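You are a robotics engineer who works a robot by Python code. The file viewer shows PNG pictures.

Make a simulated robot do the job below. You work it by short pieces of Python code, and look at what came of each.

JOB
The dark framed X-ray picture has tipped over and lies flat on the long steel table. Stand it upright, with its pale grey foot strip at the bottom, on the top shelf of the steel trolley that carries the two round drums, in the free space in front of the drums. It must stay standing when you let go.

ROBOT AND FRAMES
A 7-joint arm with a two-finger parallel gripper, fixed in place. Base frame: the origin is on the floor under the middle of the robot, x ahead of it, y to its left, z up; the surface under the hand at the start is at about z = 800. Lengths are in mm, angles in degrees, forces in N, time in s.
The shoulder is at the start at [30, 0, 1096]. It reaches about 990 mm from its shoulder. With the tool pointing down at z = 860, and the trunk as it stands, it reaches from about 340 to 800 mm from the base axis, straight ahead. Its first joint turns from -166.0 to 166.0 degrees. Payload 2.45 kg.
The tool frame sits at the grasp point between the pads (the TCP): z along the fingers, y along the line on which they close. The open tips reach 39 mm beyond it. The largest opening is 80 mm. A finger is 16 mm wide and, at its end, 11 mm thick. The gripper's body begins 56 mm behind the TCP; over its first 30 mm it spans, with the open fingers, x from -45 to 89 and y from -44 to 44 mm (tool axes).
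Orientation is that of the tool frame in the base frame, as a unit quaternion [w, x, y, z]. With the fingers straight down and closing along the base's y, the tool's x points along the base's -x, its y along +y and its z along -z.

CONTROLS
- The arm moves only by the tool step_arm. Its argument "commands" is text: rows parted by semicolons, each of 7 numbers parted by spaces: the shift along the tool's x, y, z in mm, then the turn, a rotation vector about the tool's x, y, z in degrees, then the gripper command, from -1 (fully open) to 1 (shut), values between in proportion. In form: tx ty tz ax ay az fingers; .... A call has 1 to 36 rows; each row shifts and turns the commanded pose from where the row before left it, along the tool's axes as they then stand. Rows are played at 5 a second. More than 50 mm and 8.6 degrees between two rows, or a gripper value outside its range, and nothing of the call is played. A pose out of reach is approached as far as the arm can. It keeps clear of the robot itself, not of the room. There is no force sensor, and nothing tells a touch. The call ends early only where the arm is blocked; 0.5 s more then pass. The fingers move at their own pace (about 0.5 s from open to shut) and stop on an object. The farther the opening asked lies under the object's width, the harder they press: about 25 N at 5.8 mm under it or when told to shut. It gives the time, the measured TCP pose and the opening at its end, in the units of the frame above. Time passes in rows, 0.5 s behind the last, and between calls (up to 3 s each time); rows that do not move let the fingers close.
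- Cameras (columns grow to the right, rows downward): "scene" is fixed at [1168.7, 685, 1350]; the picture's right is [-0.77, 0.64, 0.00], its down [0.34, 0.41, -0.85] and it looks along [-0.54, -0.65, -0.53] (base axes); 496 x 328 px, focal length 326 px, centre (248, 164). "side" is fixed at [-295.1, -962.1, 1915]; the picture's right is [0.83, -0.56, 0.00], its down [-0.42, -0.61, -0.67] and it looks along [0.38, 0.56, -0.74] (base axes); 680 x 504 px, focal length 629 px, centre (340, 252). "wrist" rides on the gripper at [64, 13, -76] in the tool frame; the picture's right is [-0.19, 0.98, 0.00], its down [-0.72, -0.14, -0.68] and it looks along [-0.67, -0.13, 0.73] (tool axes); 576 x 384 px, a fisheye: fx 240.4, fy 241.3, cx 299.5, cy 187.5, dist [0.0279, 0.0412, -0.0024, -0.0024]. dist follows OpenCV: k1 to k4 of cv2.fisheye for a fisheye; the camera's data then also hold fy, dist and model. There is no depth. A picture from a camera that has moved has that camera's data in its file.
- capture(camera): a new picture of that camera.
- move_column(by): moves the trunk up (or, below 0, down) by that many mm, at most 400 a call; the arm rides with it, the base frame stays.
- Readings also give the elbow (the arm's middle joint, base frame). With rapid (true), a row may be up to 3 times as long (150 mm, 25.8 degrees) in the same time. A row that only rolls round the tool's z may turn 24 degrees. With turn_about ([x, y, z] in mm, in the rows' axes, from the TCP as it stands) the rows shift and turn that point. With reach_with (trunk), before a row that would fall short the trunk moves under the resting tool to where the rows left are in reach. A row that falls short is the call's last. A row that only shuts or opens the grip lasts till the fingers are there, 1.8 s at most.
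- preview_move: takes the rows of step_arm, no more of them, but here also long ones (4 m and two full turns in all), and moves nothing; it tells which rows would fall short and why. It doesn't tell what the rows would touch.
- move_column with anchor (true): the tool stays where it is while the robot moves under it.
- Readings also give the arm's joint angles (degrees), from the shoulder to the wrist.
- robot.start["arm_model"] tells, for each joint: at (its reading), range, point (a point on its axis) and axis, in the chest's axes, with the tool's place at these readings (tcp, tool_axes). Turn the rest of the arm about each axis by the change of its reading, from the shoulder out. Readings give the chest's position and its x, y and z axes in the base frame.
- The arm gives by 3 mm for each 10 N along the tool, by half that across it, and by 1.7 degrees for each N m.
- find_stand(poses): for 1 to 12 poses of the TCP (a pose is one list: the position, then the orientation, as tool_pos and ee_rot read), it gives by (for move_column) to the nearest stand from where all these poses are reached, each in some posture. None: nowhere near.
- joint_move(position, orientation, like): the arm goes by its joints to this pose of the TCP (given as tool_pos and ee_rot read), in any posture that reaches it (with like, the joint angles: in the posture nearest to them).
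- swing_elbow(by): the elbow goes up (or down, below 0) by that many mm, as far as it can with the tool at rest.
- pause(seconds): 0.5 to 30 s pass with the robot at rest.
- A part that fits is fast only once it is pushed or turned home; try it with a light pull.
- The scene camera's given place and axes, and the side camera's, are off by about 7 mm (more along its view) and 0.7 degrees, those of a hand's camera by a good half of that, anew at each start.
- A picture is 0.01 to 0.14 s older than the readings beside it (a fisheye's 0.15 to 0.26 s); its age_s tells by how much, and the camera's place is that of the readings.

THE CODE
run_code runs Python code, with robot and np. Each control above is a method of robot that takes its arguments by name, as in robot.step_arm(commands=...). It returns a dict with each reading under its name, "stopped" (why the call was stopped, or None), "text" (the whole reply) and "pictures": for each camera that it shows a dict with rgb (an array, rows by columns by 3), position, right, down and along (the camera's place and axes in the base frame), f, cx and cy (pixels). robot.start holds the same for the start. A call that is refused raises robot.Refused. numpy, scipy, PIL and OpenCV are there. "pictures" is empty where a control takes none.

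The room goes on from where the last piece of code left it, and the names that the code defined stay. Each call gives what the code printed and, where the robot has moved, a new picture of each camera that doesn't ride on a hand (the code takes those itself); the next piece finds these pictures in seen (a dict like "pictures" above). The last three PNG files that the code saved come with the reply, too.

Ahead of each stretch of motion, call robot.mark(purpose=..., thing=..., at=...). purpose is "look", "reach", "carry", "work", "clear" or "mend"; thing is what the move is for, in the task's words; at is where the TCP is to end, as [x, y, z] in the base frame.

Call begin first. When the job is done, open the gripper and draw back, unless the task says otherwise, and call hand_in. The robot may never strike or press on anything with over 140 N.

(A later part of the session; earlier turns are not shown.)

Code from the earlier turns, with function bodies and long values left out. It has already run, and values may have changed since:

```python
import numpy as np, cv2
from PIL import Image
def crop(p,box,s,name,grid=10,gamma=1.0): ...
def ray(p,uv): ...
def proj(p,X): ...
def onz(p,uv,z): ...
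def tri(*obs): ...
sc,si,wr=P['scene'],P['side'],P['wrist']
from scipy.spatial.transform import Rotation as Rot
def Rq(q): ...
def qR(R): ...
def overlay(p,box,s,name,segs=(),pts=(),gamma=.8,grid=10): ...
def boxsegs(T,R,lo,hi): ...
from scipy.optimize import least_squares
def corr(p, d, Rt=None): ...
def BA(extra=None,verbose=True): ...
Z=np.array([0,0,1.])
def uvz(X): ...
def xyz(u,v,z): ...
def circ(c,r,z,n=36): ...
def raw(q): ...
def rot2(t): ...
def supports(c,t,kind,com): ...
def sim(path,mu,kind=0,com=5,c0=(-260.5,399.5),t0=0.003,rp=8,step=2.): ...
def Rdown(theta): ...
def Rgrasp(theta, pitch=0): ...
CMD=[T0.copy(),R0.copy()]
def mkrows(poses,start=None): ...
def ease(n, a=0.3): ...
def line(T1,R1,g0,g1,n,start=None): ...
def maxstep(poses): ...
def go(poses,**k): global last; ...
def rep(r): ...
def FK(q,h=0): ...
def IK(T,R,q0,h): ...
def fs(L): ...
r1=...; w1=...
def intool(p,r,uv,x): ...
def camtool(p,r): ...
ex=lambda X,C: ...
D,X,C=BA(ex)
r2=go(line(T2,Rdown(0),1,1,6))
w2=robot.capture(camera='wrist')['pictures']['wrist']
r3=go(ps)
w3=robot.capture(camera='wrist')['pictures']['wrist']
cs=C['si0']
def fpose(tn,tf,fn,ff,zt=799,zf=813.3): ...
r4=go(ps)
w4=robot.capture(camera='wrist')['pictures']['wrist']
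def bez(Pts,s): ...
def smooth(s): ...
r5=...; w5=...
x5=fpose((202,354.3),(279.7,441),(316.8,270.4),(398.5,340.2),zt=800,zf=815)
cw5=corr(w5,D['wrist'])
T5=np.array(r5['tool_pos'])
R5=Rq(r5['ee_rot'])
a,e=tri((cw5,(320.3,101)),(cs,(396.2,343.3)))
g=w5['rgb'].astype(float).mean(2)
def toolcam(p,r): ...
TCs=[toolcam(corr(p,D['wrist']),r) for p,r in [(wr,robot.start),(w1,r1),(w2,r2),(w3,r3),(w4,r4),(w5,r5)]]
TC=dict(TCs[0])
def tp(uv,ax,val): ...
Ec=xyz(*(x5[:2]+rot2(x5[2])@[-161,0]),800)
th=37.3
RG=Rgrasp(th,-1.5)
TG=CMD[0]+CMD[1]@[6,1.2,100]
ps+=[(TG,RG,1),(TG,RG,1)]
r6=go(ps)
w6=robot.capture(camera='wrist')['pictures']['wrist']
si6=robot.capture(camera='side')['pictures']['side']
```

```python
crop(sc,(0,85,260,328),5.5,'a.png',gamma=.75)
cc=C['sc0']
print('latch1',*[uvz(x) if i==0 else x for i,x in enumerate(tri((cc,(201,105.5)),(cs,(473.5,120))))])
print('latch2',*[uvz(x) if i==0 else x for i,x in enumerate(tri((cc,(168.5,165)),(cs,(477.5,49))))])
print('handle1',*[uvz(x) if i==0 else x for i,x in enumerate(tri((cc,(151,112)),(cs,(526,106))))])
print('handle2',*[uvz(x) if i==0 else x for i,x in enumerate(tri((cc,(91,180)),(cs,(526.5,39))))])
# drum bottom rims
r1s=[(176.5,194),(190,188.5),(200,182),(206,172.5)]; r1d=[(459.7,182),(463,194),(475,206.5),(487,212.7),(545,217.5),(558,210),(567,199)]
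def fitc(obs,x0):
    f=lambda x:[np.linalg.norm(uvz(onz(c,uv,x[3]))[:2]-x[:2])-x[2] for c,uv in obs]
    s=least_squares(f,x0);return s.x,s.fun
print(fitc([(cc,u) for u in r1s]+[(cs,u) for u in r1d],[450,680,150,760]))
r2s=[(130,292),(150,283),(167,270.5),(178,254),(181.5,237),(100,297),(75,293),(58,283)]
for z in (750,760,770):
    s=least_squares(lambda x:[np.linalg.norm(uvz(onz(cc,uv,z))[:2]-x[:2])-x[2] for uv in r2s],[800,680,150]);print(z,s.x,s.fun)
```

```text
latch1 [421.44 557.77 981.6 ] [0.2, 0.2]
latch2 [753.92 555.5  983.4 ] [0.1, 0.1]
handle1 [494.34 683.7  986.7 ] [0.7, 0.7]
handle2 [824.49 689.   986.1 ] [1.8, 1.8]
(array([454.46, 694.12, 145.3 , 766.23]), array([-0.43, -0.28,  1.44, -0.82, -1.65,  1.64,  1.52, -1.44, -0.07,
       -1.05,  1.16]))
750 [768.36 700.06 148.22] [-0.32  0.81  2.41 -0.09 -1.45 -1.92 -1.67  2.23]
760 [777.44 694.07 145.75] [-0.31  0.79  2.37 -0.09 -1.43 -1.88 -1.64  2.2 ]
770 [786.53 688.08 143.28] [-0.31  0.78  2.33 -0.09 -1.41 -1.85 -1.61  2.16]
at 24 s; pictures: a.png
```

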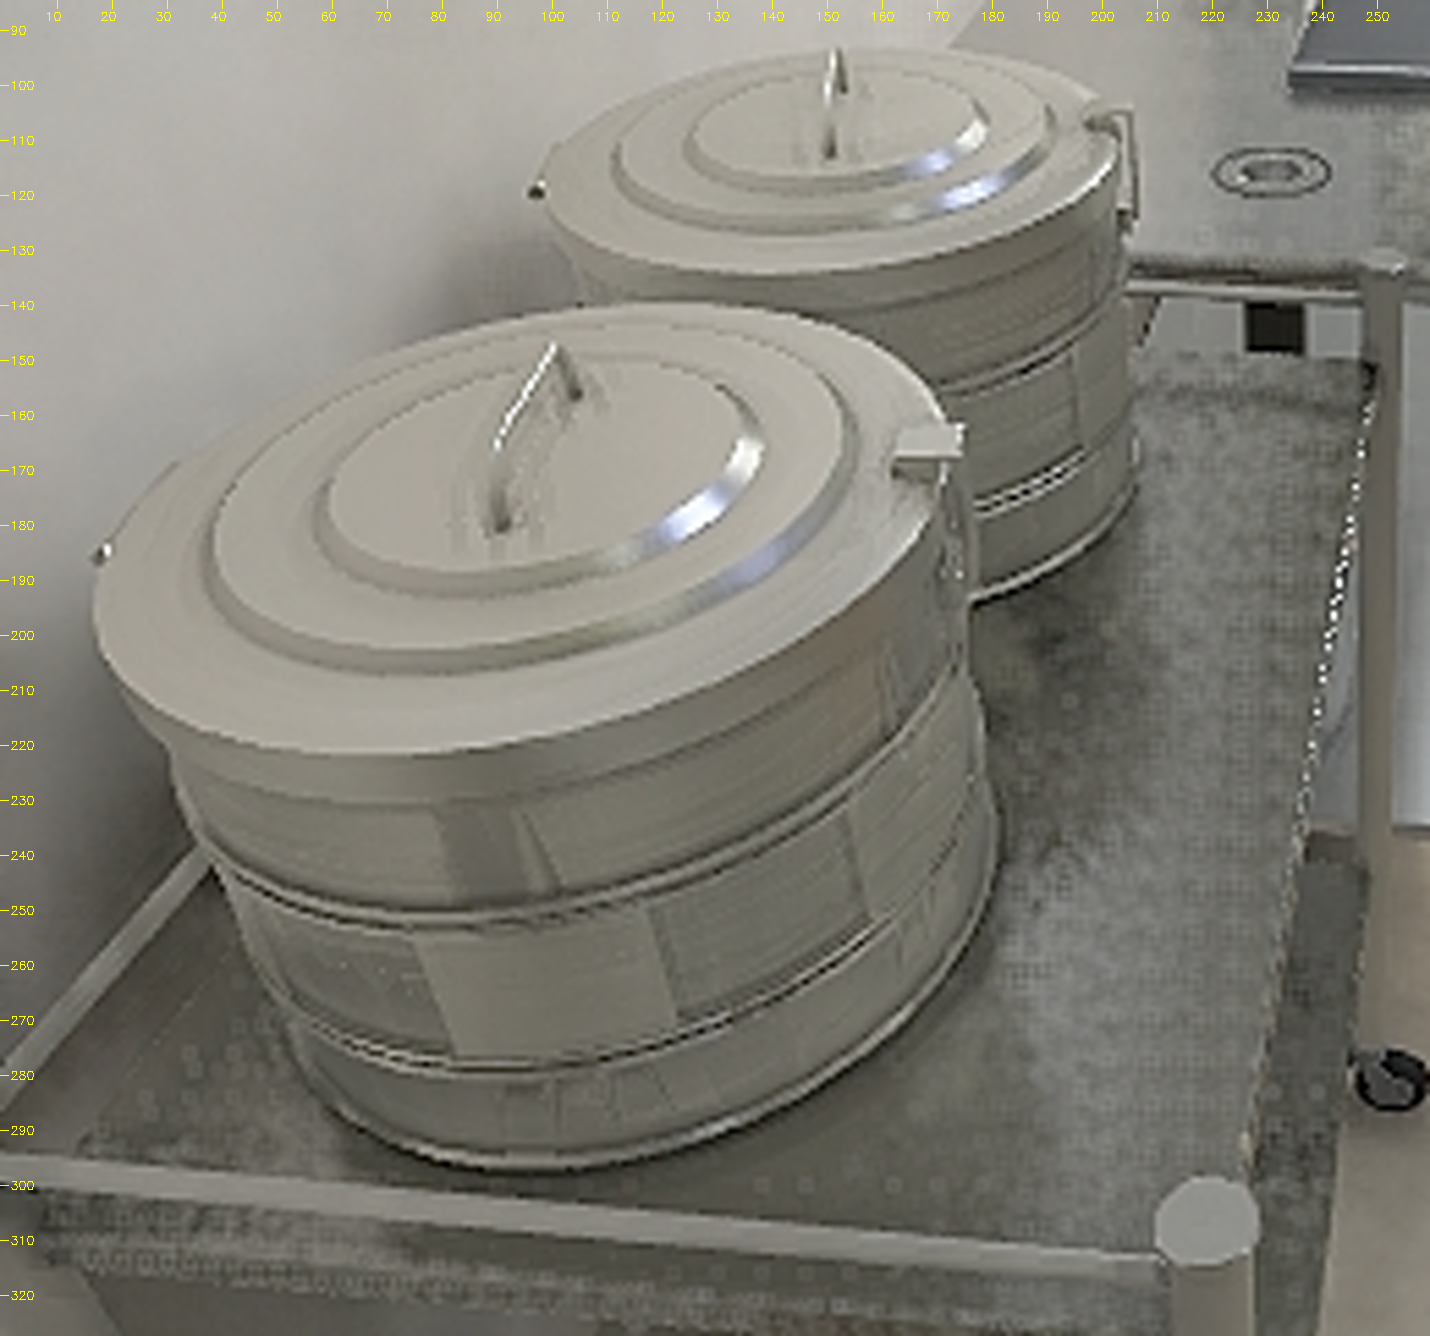

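```python
from scipy.interpolate import PchipInterpolator
LF=289.
F0=uvz(TG+RG[:,2]*LF); print(F0)
KS=np.array([0,.1,.25,.42,.58,.75,1.])
KP=np.array([[*F0,-1.5,37.3],[-58,372,838,11,37.3],[-50,425,856,40,38],[-10,465,875,74,46],[110,478,888,90,70],[330,480,890,90,88],[590,482,880,90,90]])
PI=PchipInterpolator(KS,KP)
def cpose(s):
    a=PI(s);R=Rgrasp(a[4],a[3]);return xyz(*a[:3])-R[:,2]*LF,R,1
gx,gz=np.meshgrid(np.linspace(-133,133,15),np.linspace(-36,289,20)); FP=np.c_[gx.ravel(),0*gx.ravel(),gz.ravel()]
FP=np.r_[FP,[[x,y,289] for x in np.linspace(-133,133,15) for y in(-9,9)]]
q=np.array(r6['joint angles'])
for s in np.linspace(0,1,21):
    T,R,_=cpose(s); W=np.array([uvz(T+R@p) for p in FP])
    rr=np.hypot(W[:,0],W[:,1]); trunk=np.hypot(np.maximum(rr-172,0),np.maximum(np.maximum(866-W[:,2],W[:,2]-1118),0)).min()
    roll=np.hypot(np.maximum(np.hypot(W[:,0]+452,W[:,1]-299)-27,0),np.maximum(W[:,2]-826,0)).min()
    drum=min(np.hypot(np.maximum(np.hypot(W[:,0]-u,W[:,1]-692)-155,0),np.maximum(W[:,2]-1030,0)).min() for u in(454,785))
    q,e=IK(T,R,q,200)
    print(round(s,2),uvz(T).round(0),'low',W[:,2].min().round(),'trunk',trunk.round(),'roll',roll.round(),'drum',drum.round(),q.round(0),round(e,1))
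print(robot.preview_move(commands=mkrows([cpose(s) for s in np.linspace(0,1,31)[1:]]))['text'])
```

```text
[-57.07 344.85 808.77]
0.0 [-287.  170.  801.] low 800.0 trunk 61.0 roll 45.0 drum 462.0 [146. 106.  17.  69.  21.  89. -73.] 0.0
0.05 [-287.  183.  846.] low 817.0 trunk 31.0 roll 44.0 drum 454.0 [146.  96.  18.  82.  22.  80. -73.] 0.0
0.1 [-284.  200.  893.] low 829.0 trunk 26.0 roll 82.0 drum 444.0 [145.  86.  19.  93.  24.  71. -72.] 0.0
0.15 [-273.  224.  943.] low 837.0 trunk 39.0 roll 136.0 drum 432.0 [143.  76.  21. 105.  26.  60. -71.] 0.0
0.2 [-253.  255.  994.] low 843.0 trunk 51.0 roll 199.0 drum 416.0 [140.  64.  24. 117.  30.  48. -68.] 0.0
0.25 [-224.  289. 1042.] low 849.0 trunk 61.0 roll 260.0 drum 401.0 [135.  52.  28. 126.  35.  38. -63.] 0.0
0.3 [-186.  323. 1085.] low 856.0 trunk 66.0 roll 316.0 drum 383.0 [127.  41.  31. 134.  40.  28. -54.] 0.0
0.35 [-135.  361. 1122.] low 863.0 trunk 91.0 roll 363.0 drum 360.0 [112.  29.  31. 137.  42.  22. -38.] 0.0
0.4 [ -84.  396. 1146.] low 870.0 trunk 133.0 roll 395.0 drum 334.0 [ 88.  21.  20. 136.  33.  20. -10.] 0.0
0.45 [ -35.  423. 1161.] low 876.0 trunk 176.0 roll 406.0 drum 304.0 [ 65.  18.   8. 133.  19.  23.  20.] 0.0
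0.5 [  24.  451. 1171.] low 882.0 trunk 234.0 roll 421.0 drum 257.0 [ 45.  20.  -2. 127.   7.  29.  50.] 0.0
0.55 [  80.  473. 1176.] low 887.0 trunk 287.0 roll 444.0 drum 205.0 [ 33.  23.  -6. 120.   4.  36.  69.] 0.0
0.6 [ 131.  478. 1177.] low 888.0 trunk 315.0 roll 477.0 drum 157.0 [ 26.  25.  -7. 117.   4.  39.  82.] 0.0
0.65 [ 194.  479. 1178.] low 889.0 trunk 326.0 roll 527.0 drum 107.0 [ 18.  27.  -8. 113.   5.  41.  95.] 0.0
0.7 [ 265.  480. 1179.] low 890.0 trunk 328.0 roll 588.0 drum 67.0 [ 10.  30.  -8. 107.   6.  43. 108.] 0.0
0.75 [ 330.  480. 1179.] low 890.0 trunk 343.0 roll 649.0 drum 52.0 [  5.  34.  -9. 101.   7.  46. 117.] 0.0
0.8 [ 387.  480. 1179.] low 890.0 trunk 366.0 roll 703.0 drum 49.0 [  0.  37.  -9.  93.   7.  50. 122.] 0.0
0.85 [ 442.  481. 1177.] low 888.0 trunk 393.0 roll 756.0 drum 47.0 [ -3.  42.  -8.  85.   7.  54. 127.] 0.0
0.9 [ 494.  481. 1175.] low 886.0 trunk 423.0 roll 807.0 drum 46.0 [ -6.  47.  -8.  76.   7.  58. 131.] 0.0
0.95 [ 544.  482. 1172.] low 883.0 trunk 454.0 roll 855.0 drum 46.0 [ -8.  53.  -8.  65.   7.  63. 134.] 0.0
1.0 [ 590.  482. 1169.] low 880.0 trunk 486.0 roll 900.0 drum 46.0 [ -9.  59.  -8.  52.   7.  69. 138.] 0.0
every row is in reach
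at 24 s; pictures: scene, side
```

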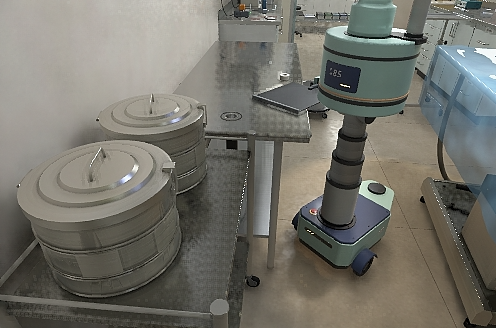

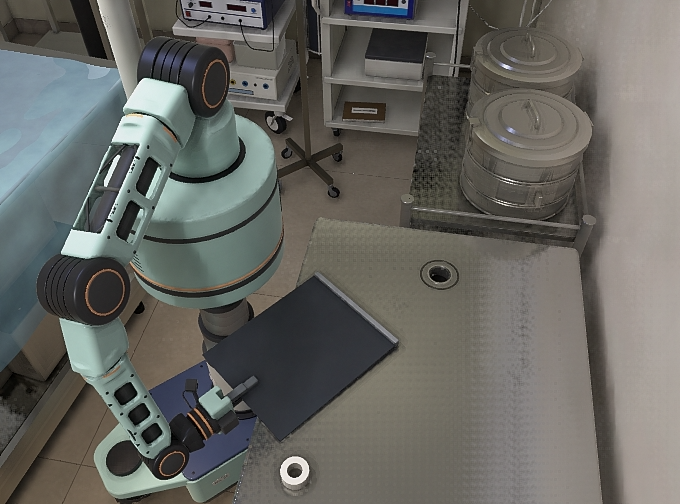

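```python
KP=np.array([[*F0,-1.5,37.3],[-66,382,838,11,37.3],[-62,438,856,40,38],[-15,470,875,74,46],[110,478,888,90,70],[330,479,890,90,88],[590,480,880,90,90]])
PI=PchipInterpolator(KS,KP)
for s in np.linspace(0,.4,17):
    T,R,_=cpose(s); W=np.array([uvz(T+R@p) for p in FP])
    rr=np.hypot(W[:,0],W[:,1]); trunk=np.hypot(np.maximum(rr-172,0),np.maximum(np.maximum(866-W[:,2],W[:,2]-1118),0)).min()
    roll=np.hypot(np.maximum(np.hypot(W[:,0]+452,W[:,1]-299)-27,0),np.maximum(W[:,2]-826,0)).min()
    print(round(s,3),trunk.round(),roll.round(),end=' | ')
ps=[cpose(s*.1) for s in ease(8,.4)]; print(maxstep(ps))
robot.mark(purpose='carry',thing='X-ray picture',at=xyz(590,480,1052).round(0).tolist())
r7=go(ps)
w7=robot.capture(camera='wrist')['pictures']['wrist']
crop(w7,(0,0,576,384),2.5,'a.png',grid=20,gamma=.9)
```

```text
0.0 61.0 45.0 | 0.025 47.0 37.0 | 0.05 35.0 38.0 | 0.075 33.0 55.0 | 0.1 39.0 78.0 | 0.125 46.0 105.0 | 0.15 54.0 135.0 | 0.175 62.0 166.0 | 0.2 68.0 198.0 | 0.225 74.0 229.0 | 0.25 78.0 258.0 | 0.275 80.0 286.0 | 0.3 81.0 314.0 | 0.325 88.0 339.0 | 0.35 101.0 361.0 | 0.375 119.0 379.0 | 0.4 138.0 394.0 | (8, np.float64(18.0), np.float64(2.3))
t: 25.9
tool_pos: [-55.3, -354.6, 894.6]
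ee_rot: [0.419, 0.509, 0.581, 0.478]
grip_width: 4.2
joint angles: [143.8, 86.5, 19.5, 92.0, 24.8, 71.4, -71.3]
elbow: [-289.9, -252.0, 1287.6]
joints allow a turn about the tool's z of: [270.0, -120.0]
trunk travel left (down, up): [-325.0, 215.0]
chest position: [0.0, -0.2, 1298.2]
chest axes: [[1.0, 0.0001, -0.0001], [-0.0001, 1.0, 0.0002], [0.0001, -0.0002, 1.0]]
stopped None uvz [-289.84  211.64  894.6 ] err uvz [1.83 1.55 1.46] rot err [ 0.1  -0.15  0.01]
at 26 s; pictures: scene, side, a.png
```

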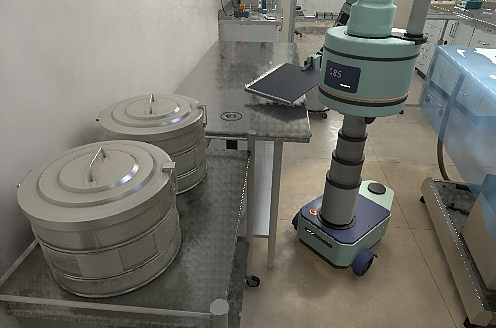

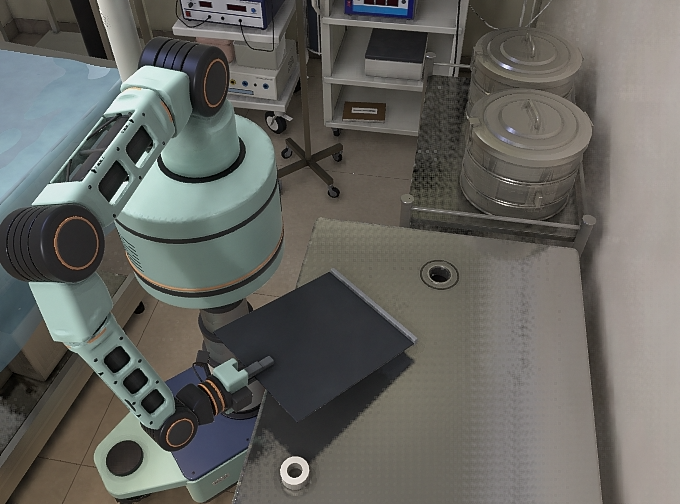

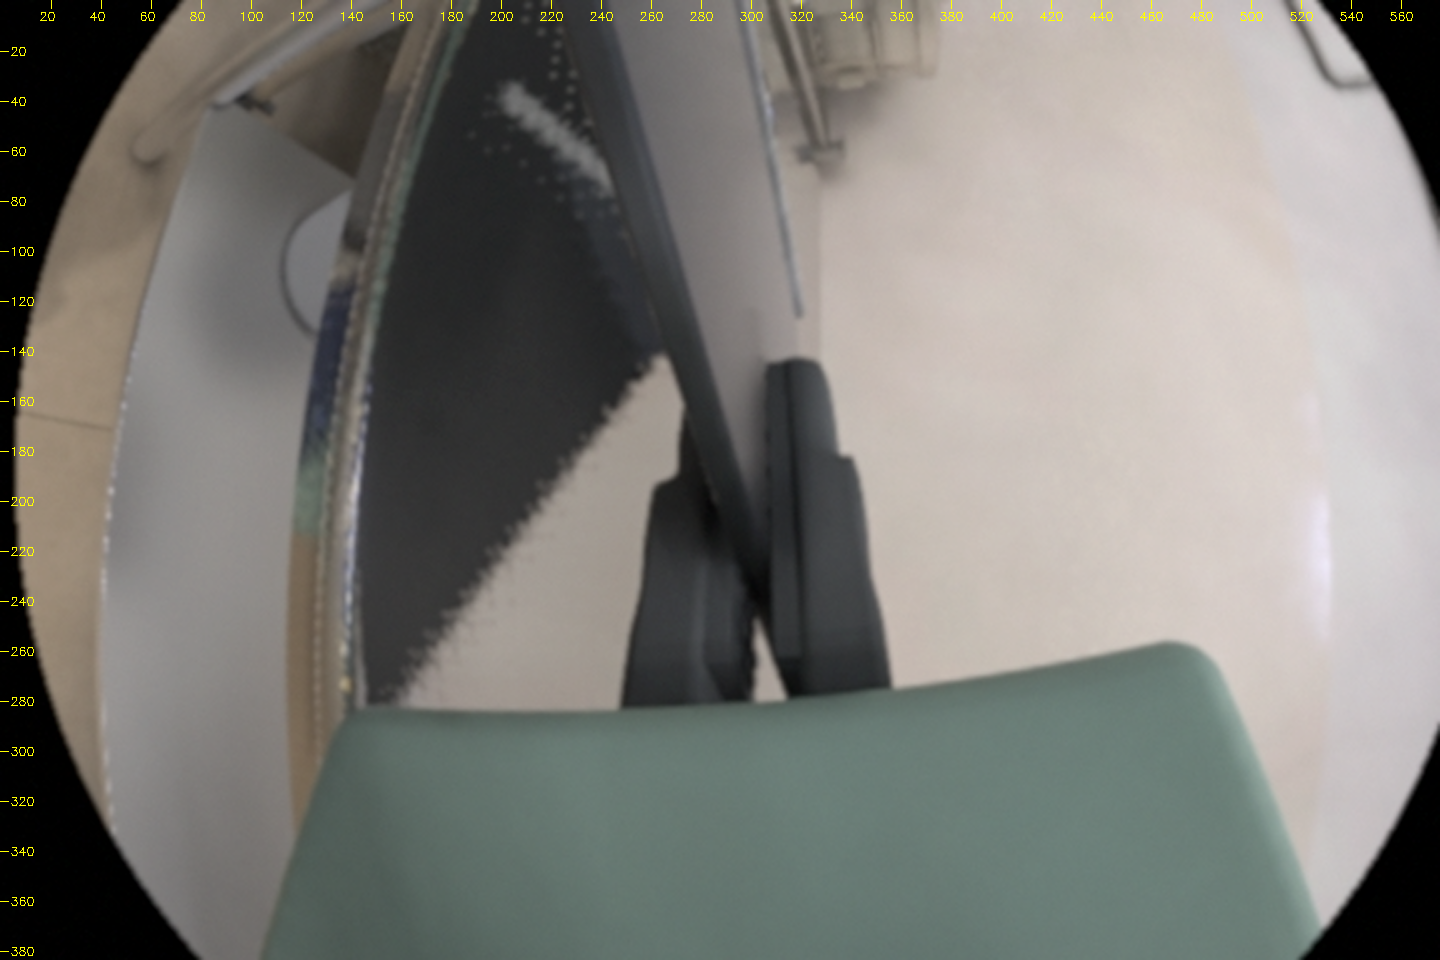

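```python
KS=np.array([0,.1,.25,.42,.58,.75,.87,.95,1.])
KP=np.array([[*F0,-1.5,37.3],[-66,382,838,11,37.3],[-62,438,856,40,38],[-15,470,875,74,46],[110,478,885,90,70],[330,478,882,90,88],[480,479,868,90,90],[568,480,832,90,90],[590,480,793,90,90]])
PI=PchipInterpolator(KS,KP)
ss=np.linspace(.1,1,400); Ps=[cpose(s) for s in ss]
dl=[np.hypot(np.linalg.norm(b[0]-a[0]),3*np.degrees(Rot.from_matrix(a[1].T@b[1]).magnitude())) for a,b in zip(Ps[:-1],Ps[1:])]
L=np.r_[0,np.cumsum(dl)]; print(L[-1])
ps=[cpose(np.interp(e*L[-1],L,ss)) for e in ease(36,.2)]; print(maxstep(ps))
for T,R,g in ps[14::3]:
    W=np.array([uvz(T+R@p) for p in FP]); rail=np.hypot(np.maximum(abs(W[:,0]-278)-16,0),np.maximum(W[:,2]-835,0)).min()
    print(uvz(T).round(),rail.round(),W[:,1].max().round())
pv=robot.preview_move(commands=mkrows(ps))['text']; print(pv)
if 'every row' in pv:
    r8=go(ps)
    w8=robot.capture(camera='wrist')['pictures']['wrist']
    crop(w8,(0,0,576,384),2.5,'a.png',grid=20,gamma=.9)
    sc8=robot.capture(camera='scene')['pictures']['scene']; si8=robot.capture(camera='side')['pictures']['side']
    crop(sc8,(150,50,300,260),6,'b.png',gamma=.8); crop(si8,(380,0,540,220),6,'c.png',gamma=.8)
```

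```text
1192.3521437345755
(36, np.float64(38.7), np.float64(5.6))
[ -53.  421. 1157.] 171.0 568.0
[  43.  462. 1171.] 103.0 551.0
[ 147.  478. 1174.] 50.0 522.0
[ 259.  478. 1172.] 48.0 499.0
[ 375.  478. 1169.] 45.0 490.0
[ 490.  479. 1155.] 70.0 488.0
[ 574.  480. 1115.] 147.0 489.0
[ 590.  480. 1082.] 163.0 489.0
every row is in reach
t: 33.8
tool_pos: [757.3, 76.7, 1083.3]
ee_rot: [0.002, 0.924, 0.383, 0.003]
grip_width: 4.2
joint angles: [-8.7, 64.5, -6.0, 54.7, 6.0, 60.6, 138.3]
elbow: [411.3, 55.1, 1434.7]
joints allow a turn about the tool's z of: [40.0, -340.0]
trunk travel left (down, up): [-325.0, 215.0]
chest position: [0.3, 0.3, 1296.5]
chest axes: [[1.0, 0.0001, -0.0005], [-0.0001, 1.0, 0.0], [0.0005, 0.0, 1.0]]
stopped None uvz [ 589.73  481.26 1083.3 ] err uvz [-0.27  1.26  1.3 ] rot err [-0.34  0.23 -0.03]
at 34 s; pictures: scene, side, a.png, b.png, c.png
```

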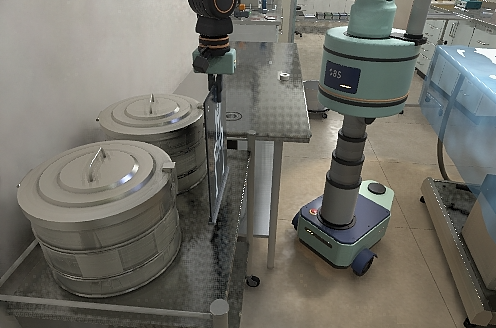

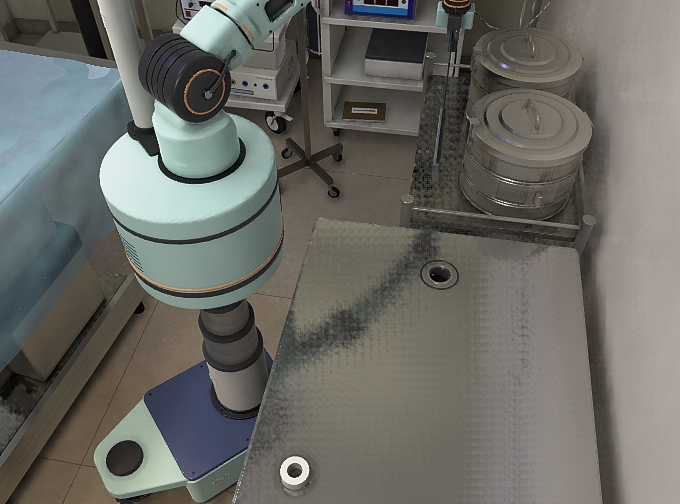

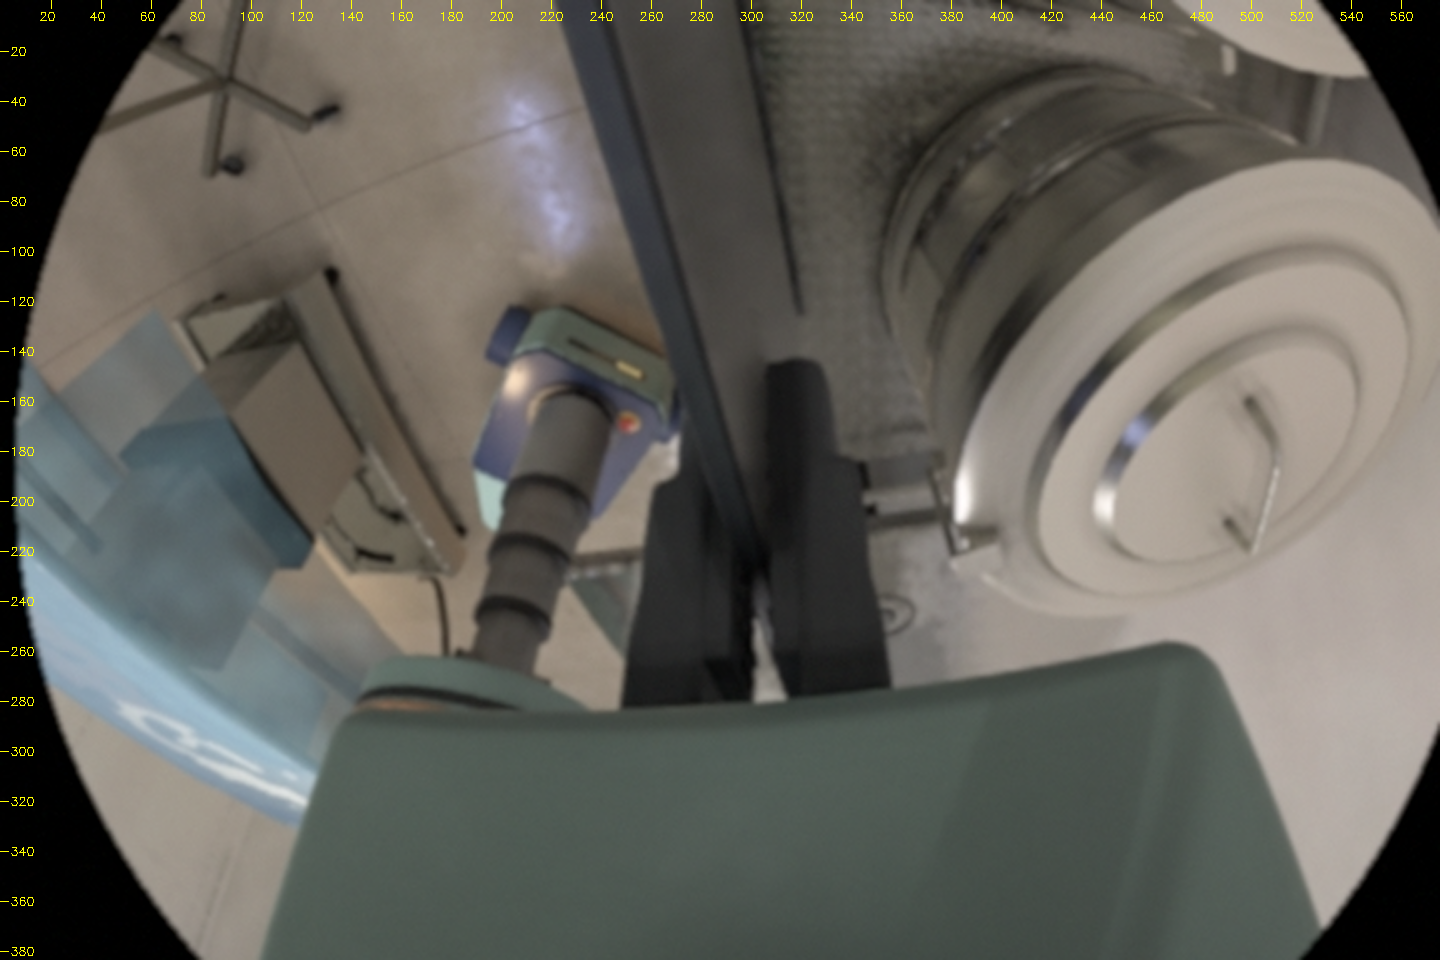

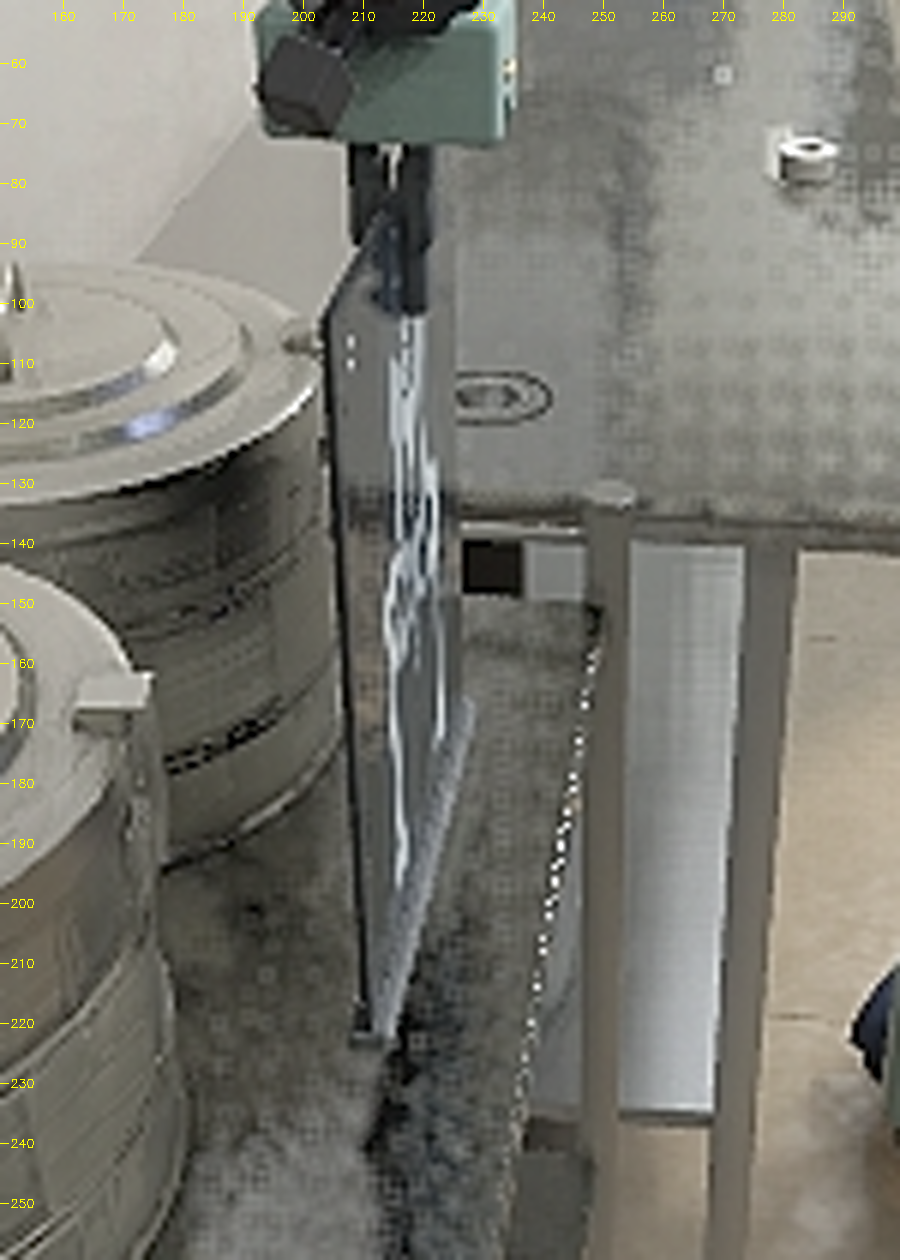

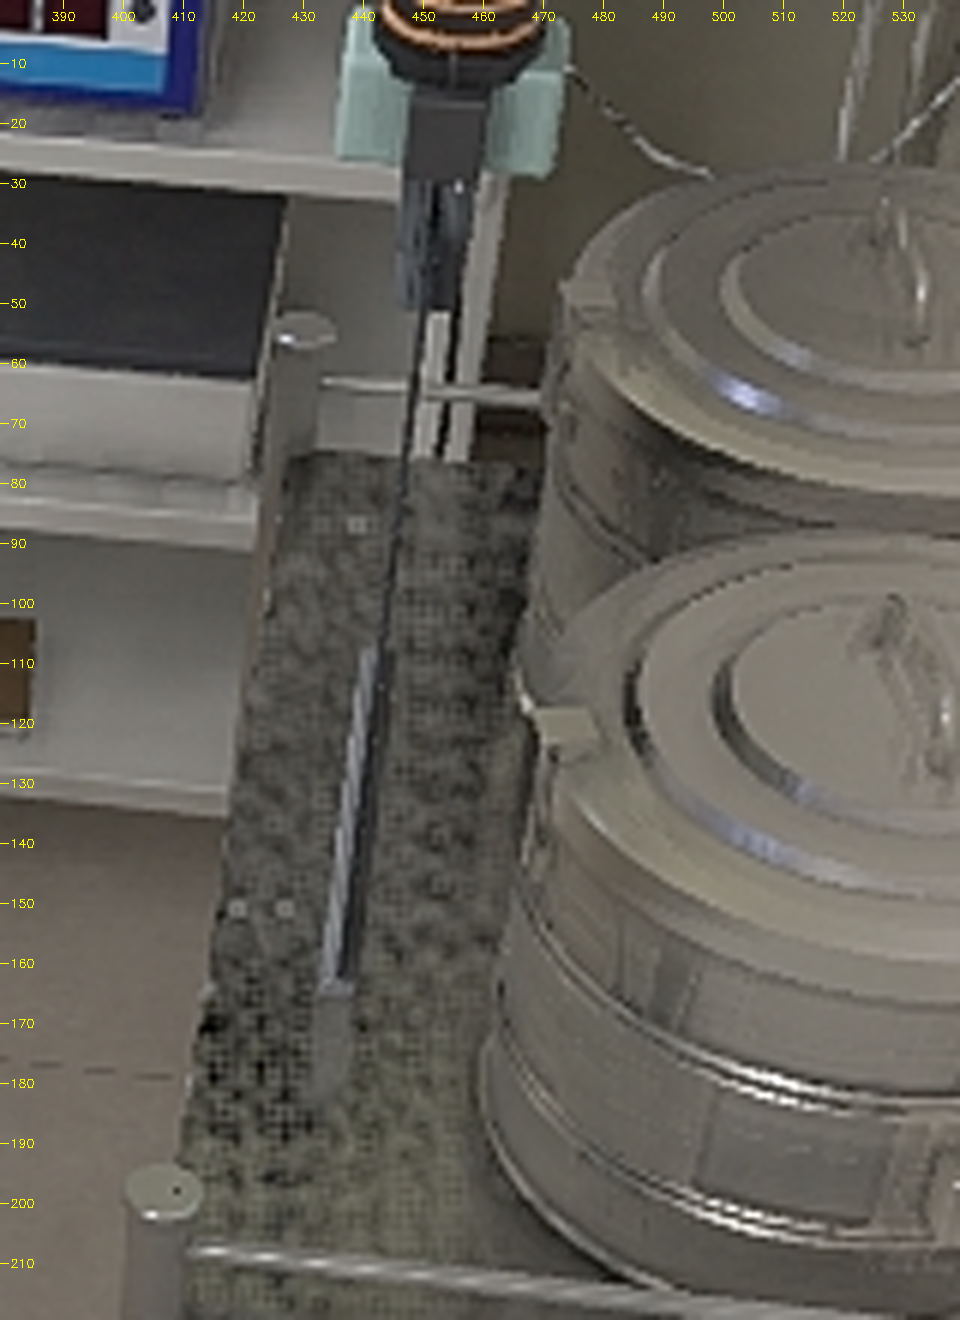

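```python
T8=np.array(r8['tool_pos']);R8=Rq(r8['ee_rot'])
sg=boxsegs(T8,R8,(-130,-9,277),(130,9,289))+boxsegs(T8,R8,(-130,-2,-33),(130,2,277))
overlay(raw(corr(sc8,D['scene'])),(190,150,250,260),10,'a.png',sg,gamma=.7)
crop(sc8,(190,150,250,260),10,'b.png',gamma=.7)
overlay(raw(corr(si8,D['side'])),(410,90,470,195),10,'c.png',sg,gamma=.7)
print('+u end top',*[uvz(x) if i==0 else x for i,x in enumerate(tri((cc,(211.3,221.5)),(cs,(442,107.5))))])
print('-u end top',*[uvz(x) if i==0 else x for i,x in enumerate(tri((cc,(228.5,166.3)),(cs,(432.8,162.5))))])
print('in tool: foot far end',tp((320.3,126),2,277),tp((295.5,0),2,277))
cw8=corr(w8,D['wrist'])
rim=[(352,108),(356,88),(366,67),(382,48),(400,35),(425,27.5),(355,130),(361,146)]
for z in (755,760,765,770):
    s=least_squares(lambda x:[np.linalg.norm(uvz(onz(cw8,uv,z))[:2]-x[:2])-145.5 for uv in rim],[450,690]);print(z,s.x,s.fun)
print('handle1 wrist/side',*[uvz(x) if i==0 else x for i,x in enumerate(tri((cw8,(499,160)),(cs,(526,106))))],*[uvz(x) if i==0 else x for i,x in enumerate(tri((cw8,(499,160)),(cc,(151,112))))])
```

```text
+u end top [720.26 479.98 802.4 ] [1.0, 1.0]
-u end top [463.37 473.69 800.2 ] [0.8, 0.8]
in tool: foot far end [-129.09    6.44  277.  ] [ 68.02   4.78 277.  ]
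755 [445.86 695.05] [-0.75 -1.87 -1.78 -0.53  1.62  2.76 -0.23  4.24]
760 [447.4 694.4] [-0.57 -1.52 -1.44 -0.39  1.44  2.07 -0.43  3.54]
765 [448.95 693.75] [-0.39 -1.18 -1.11 -0.26  1.26  1.39 -0.61  2.87]
770 [450.49 693.1 ] [-0.21 -0.85 -0.78 -0.12  1.1   0.74 -0.79  2.21]
handle1 wrist/side [493.98 683.49 986.5 ] [1.1, 1.1] [493.28 683.21 985.7 ] [0.4, 0.4]
at 34 s; pictures: a.png, b.png, c.png
```

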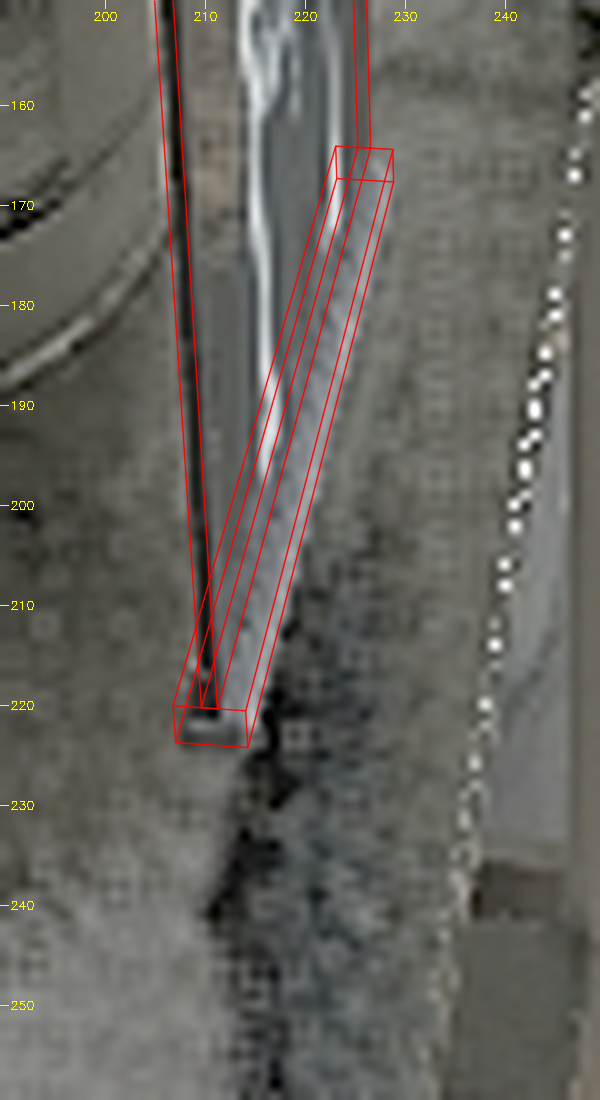

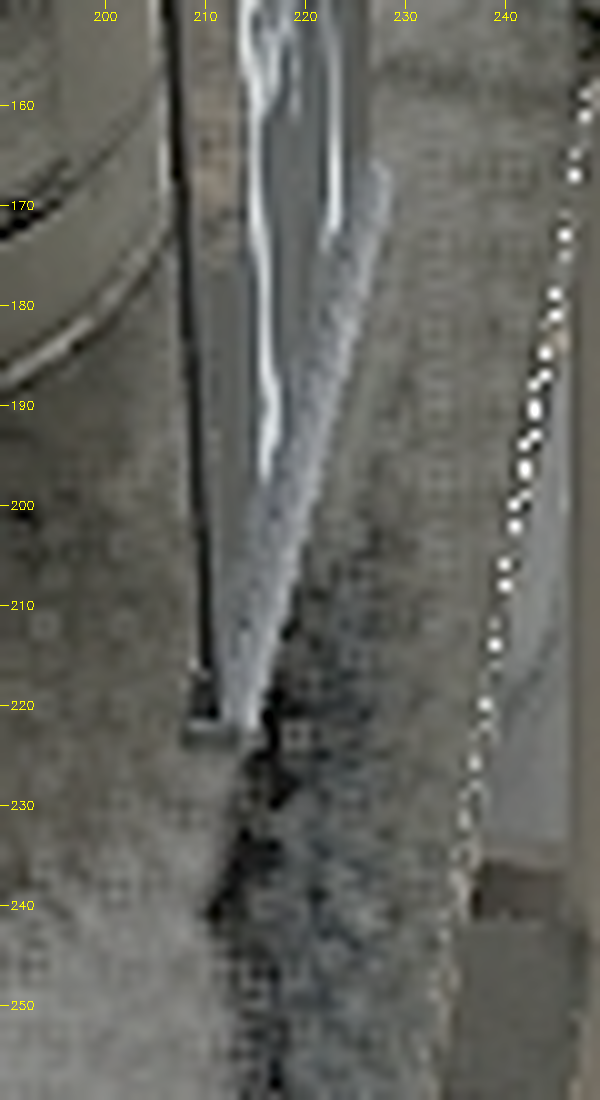

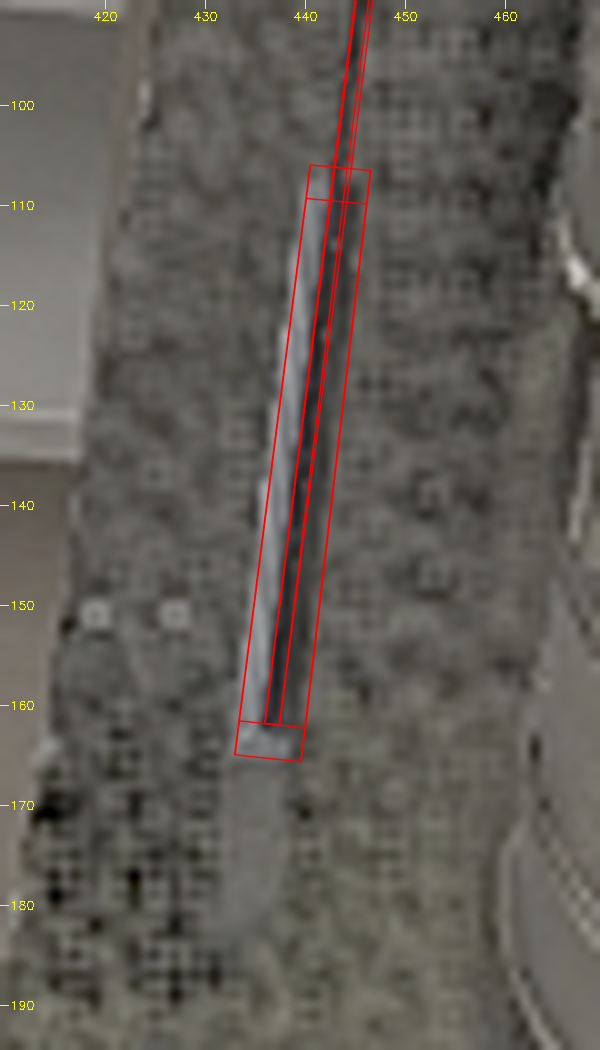

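```python
TP=CMD[0]-Z*31.5
robot.mark(purpose='carry',thing='X-ray picture',at=TP.round(0).tolist())
T_=CMD[0].copy();R_=CMD[1].copy()
ps=[(T_-Z*d,R_,1) for d in (4,12,20,25.5,28.5,30.3,31.5)]
r9=go(ps)
w9=robot.capture(camera='wrist')['pictures']['wrist']; print(w9['position']-w8['position'])
sc9=robot.capture(camera='scene')['pictures']['scene']; si9=robot.capture(camera='side')['pictures']['side']
crop(sc9,(190,150,250,260),10,'b.png',gamma=.7);crop(si9,(410,90,470,195),10,'c.png',gamma=.7)
crop(w9,(220,0,420,200),5,'a.png',gamma=.6)
```

```text
t: 35.6
tool_pos: [757.9, 76.8, 1054.2]
ee_rot: [-0.002, 0.924, 0.383, -0.001]
grip_width: 4.2
joint angles: [-8.0, 67.5, -4.7, 53.3, 5.2, 59.4, 138.6]
elbow: [415.9, 49.5, 1413.0]
joints allow a turn about the tool's z of: [40.0, -340.0]
trunk travel left (down, up): [-325.0, 215.0]
chest position: [0.0, 0.3, 1296.6]
chest axes: [[1.0, 0.0001, -0.0002], [-0.0001, 1.0, 0.0], [0.0002, 0.0, 1.0]]
stopped None uvz [ 590.22  481.61 1054.2 ] err uvz [0.22 1.61 3.7 ] rot err [ 0.26 -0.02 -0.03]
[  1.5  -1.4 -31. ]
at 36 s; pictures: scene, side, b.png, c.png, a.png
```

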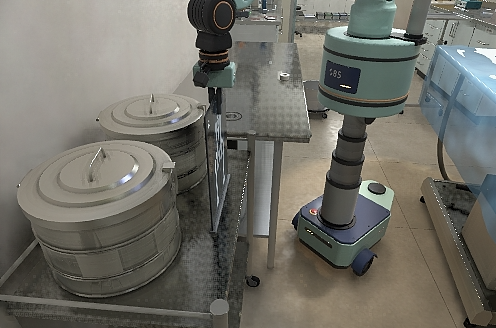

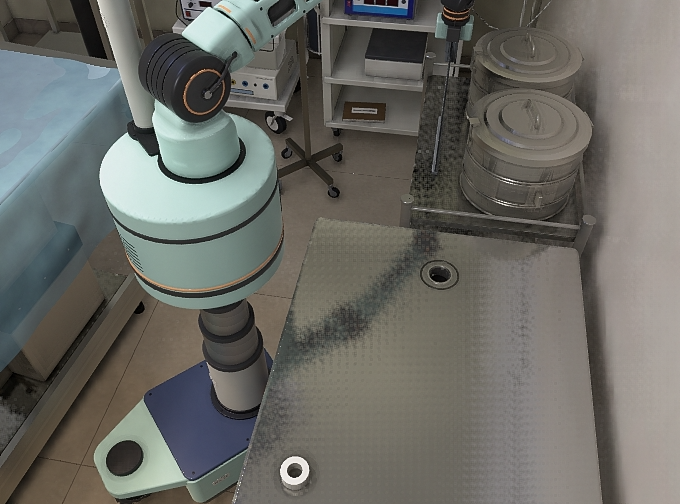

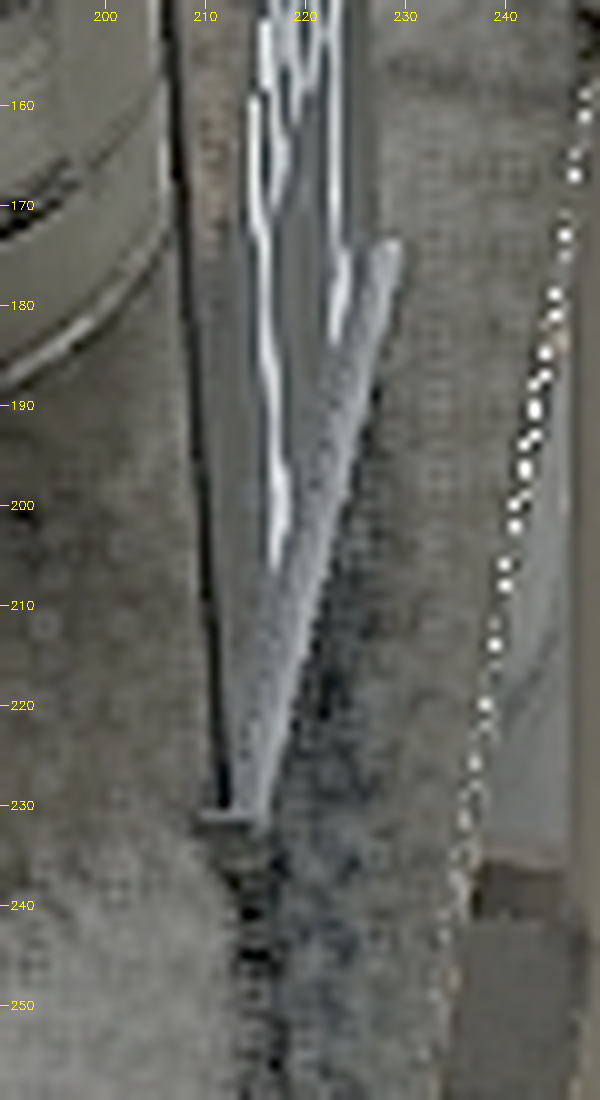

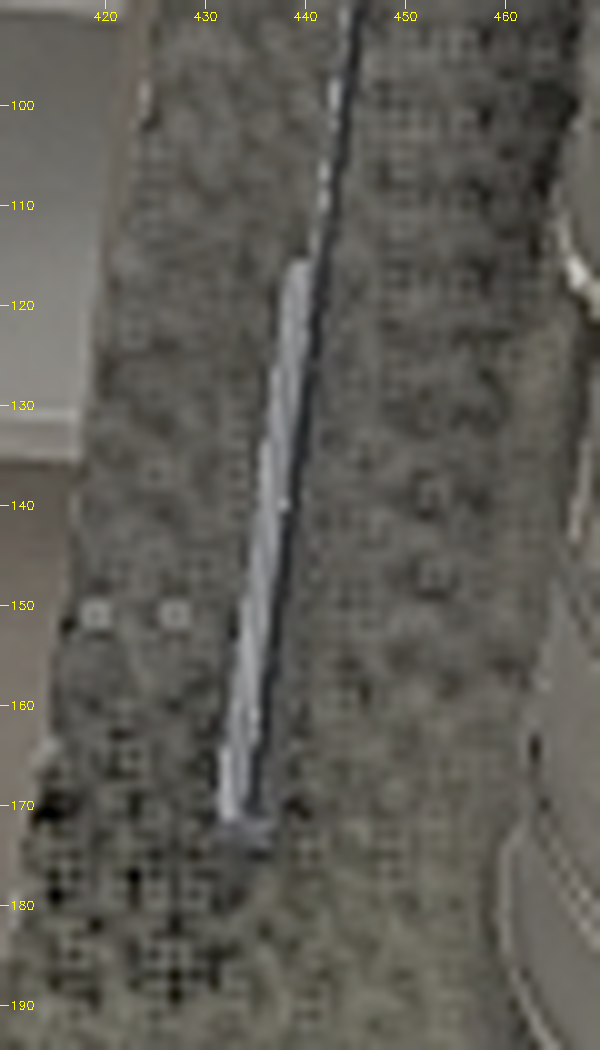

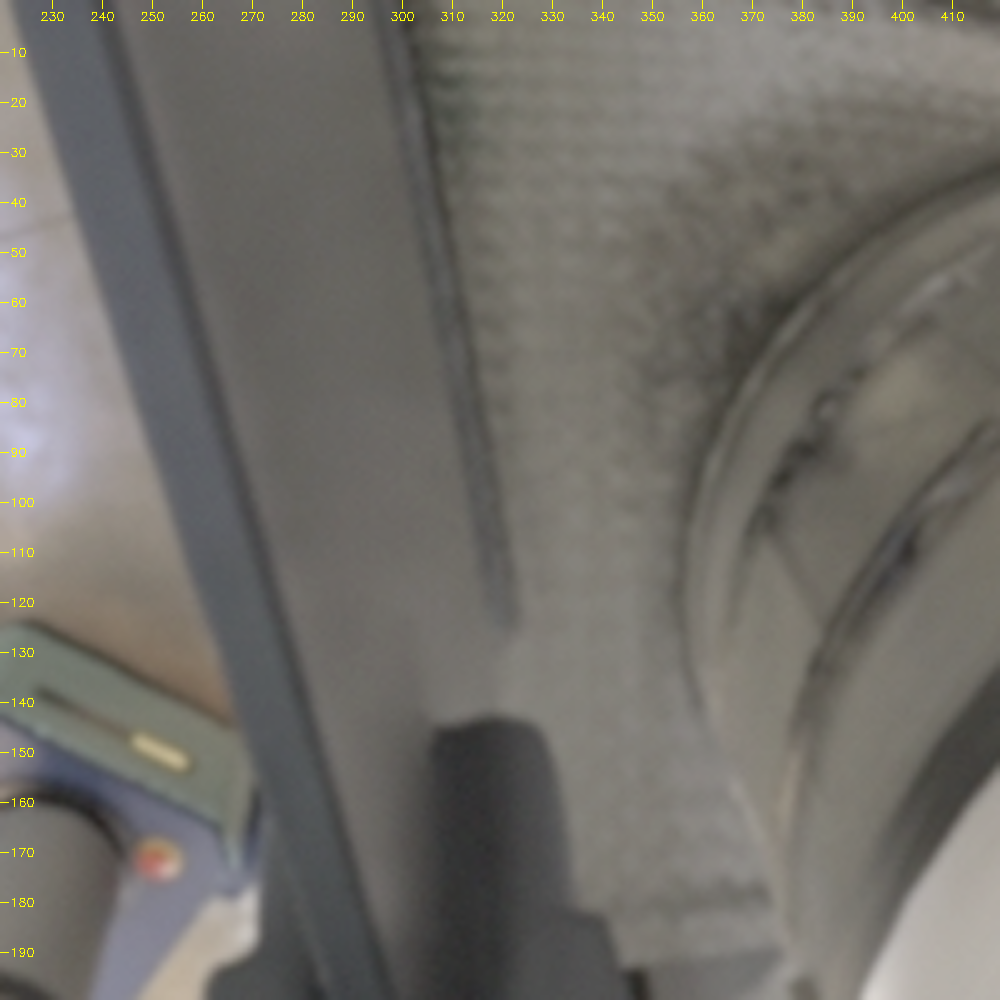

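```python
for r in (r7,r8,r9):
    T,R,_=FK(r['joint angles'],r['chest position'][2]-1095.8); print(uvz(T),uvz(np.array(r['tool_pos'])),'lean',np.degrees(uvz(R[:,2])[:2]),np.degrees(uvz(Rq(r['ee_rot'])[:,2])[:2]))
for w in (w8,w9):
    A=np.array([w['right'],w['down'],w['along']]).T; At=np.array([toolcam(wr,robot.start)[k] for k in('right','down','along')]).T
    print('cam lean',np.degrees(uvz((A@At.T)[:,2])[:2]))
T9=np.array(r9['tool_pos']); Rv=Rdown(90)
sg=boxsegs(T9,Rv,(-130,-8,280),(130,8,289))+boxsegs(T9,Rv,(-130,0,-33),(130,0.01,280))
overlay(raw(corr(sc9,D['scene'])),(185,60,250,250),7,'a.png',sg,gamma=.7)
overlay(raw(corr(si9,D['side'])),(415,10,480,190),7,'b.png',sg,gamma=.7)
a=np.hstack([cv2.resize(p['rgb'][0:200,420:475],None,fx=6,fy=6,interpolation=cv2.INTER_CUBIC) for p in (si8,si9)]); Image.fromarray((255*(a/255)**.7).astype(np.uint8)).save('c.png')
```

```text
[-291.19  210.58  895.17] [-289.84  211.64  894.6 ] lean [44.61 34.23] [44.63 34.19]
[ 589.17  481.57 1085.54] [ 589.73  481.26 1083.3 ] lean [0.24 0.44] [0.23 0.34]
[ 589.85  481.98 1055.18] [ 590.22  481.61 1054.2 ] lean [ 0.06 -0.12] [-0.02 -0.26]
cam lean [0.27 0.36]
cam lean [ 0.08 -0.22]
at 36 s; pictures: a.png, b.png, c.png
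```

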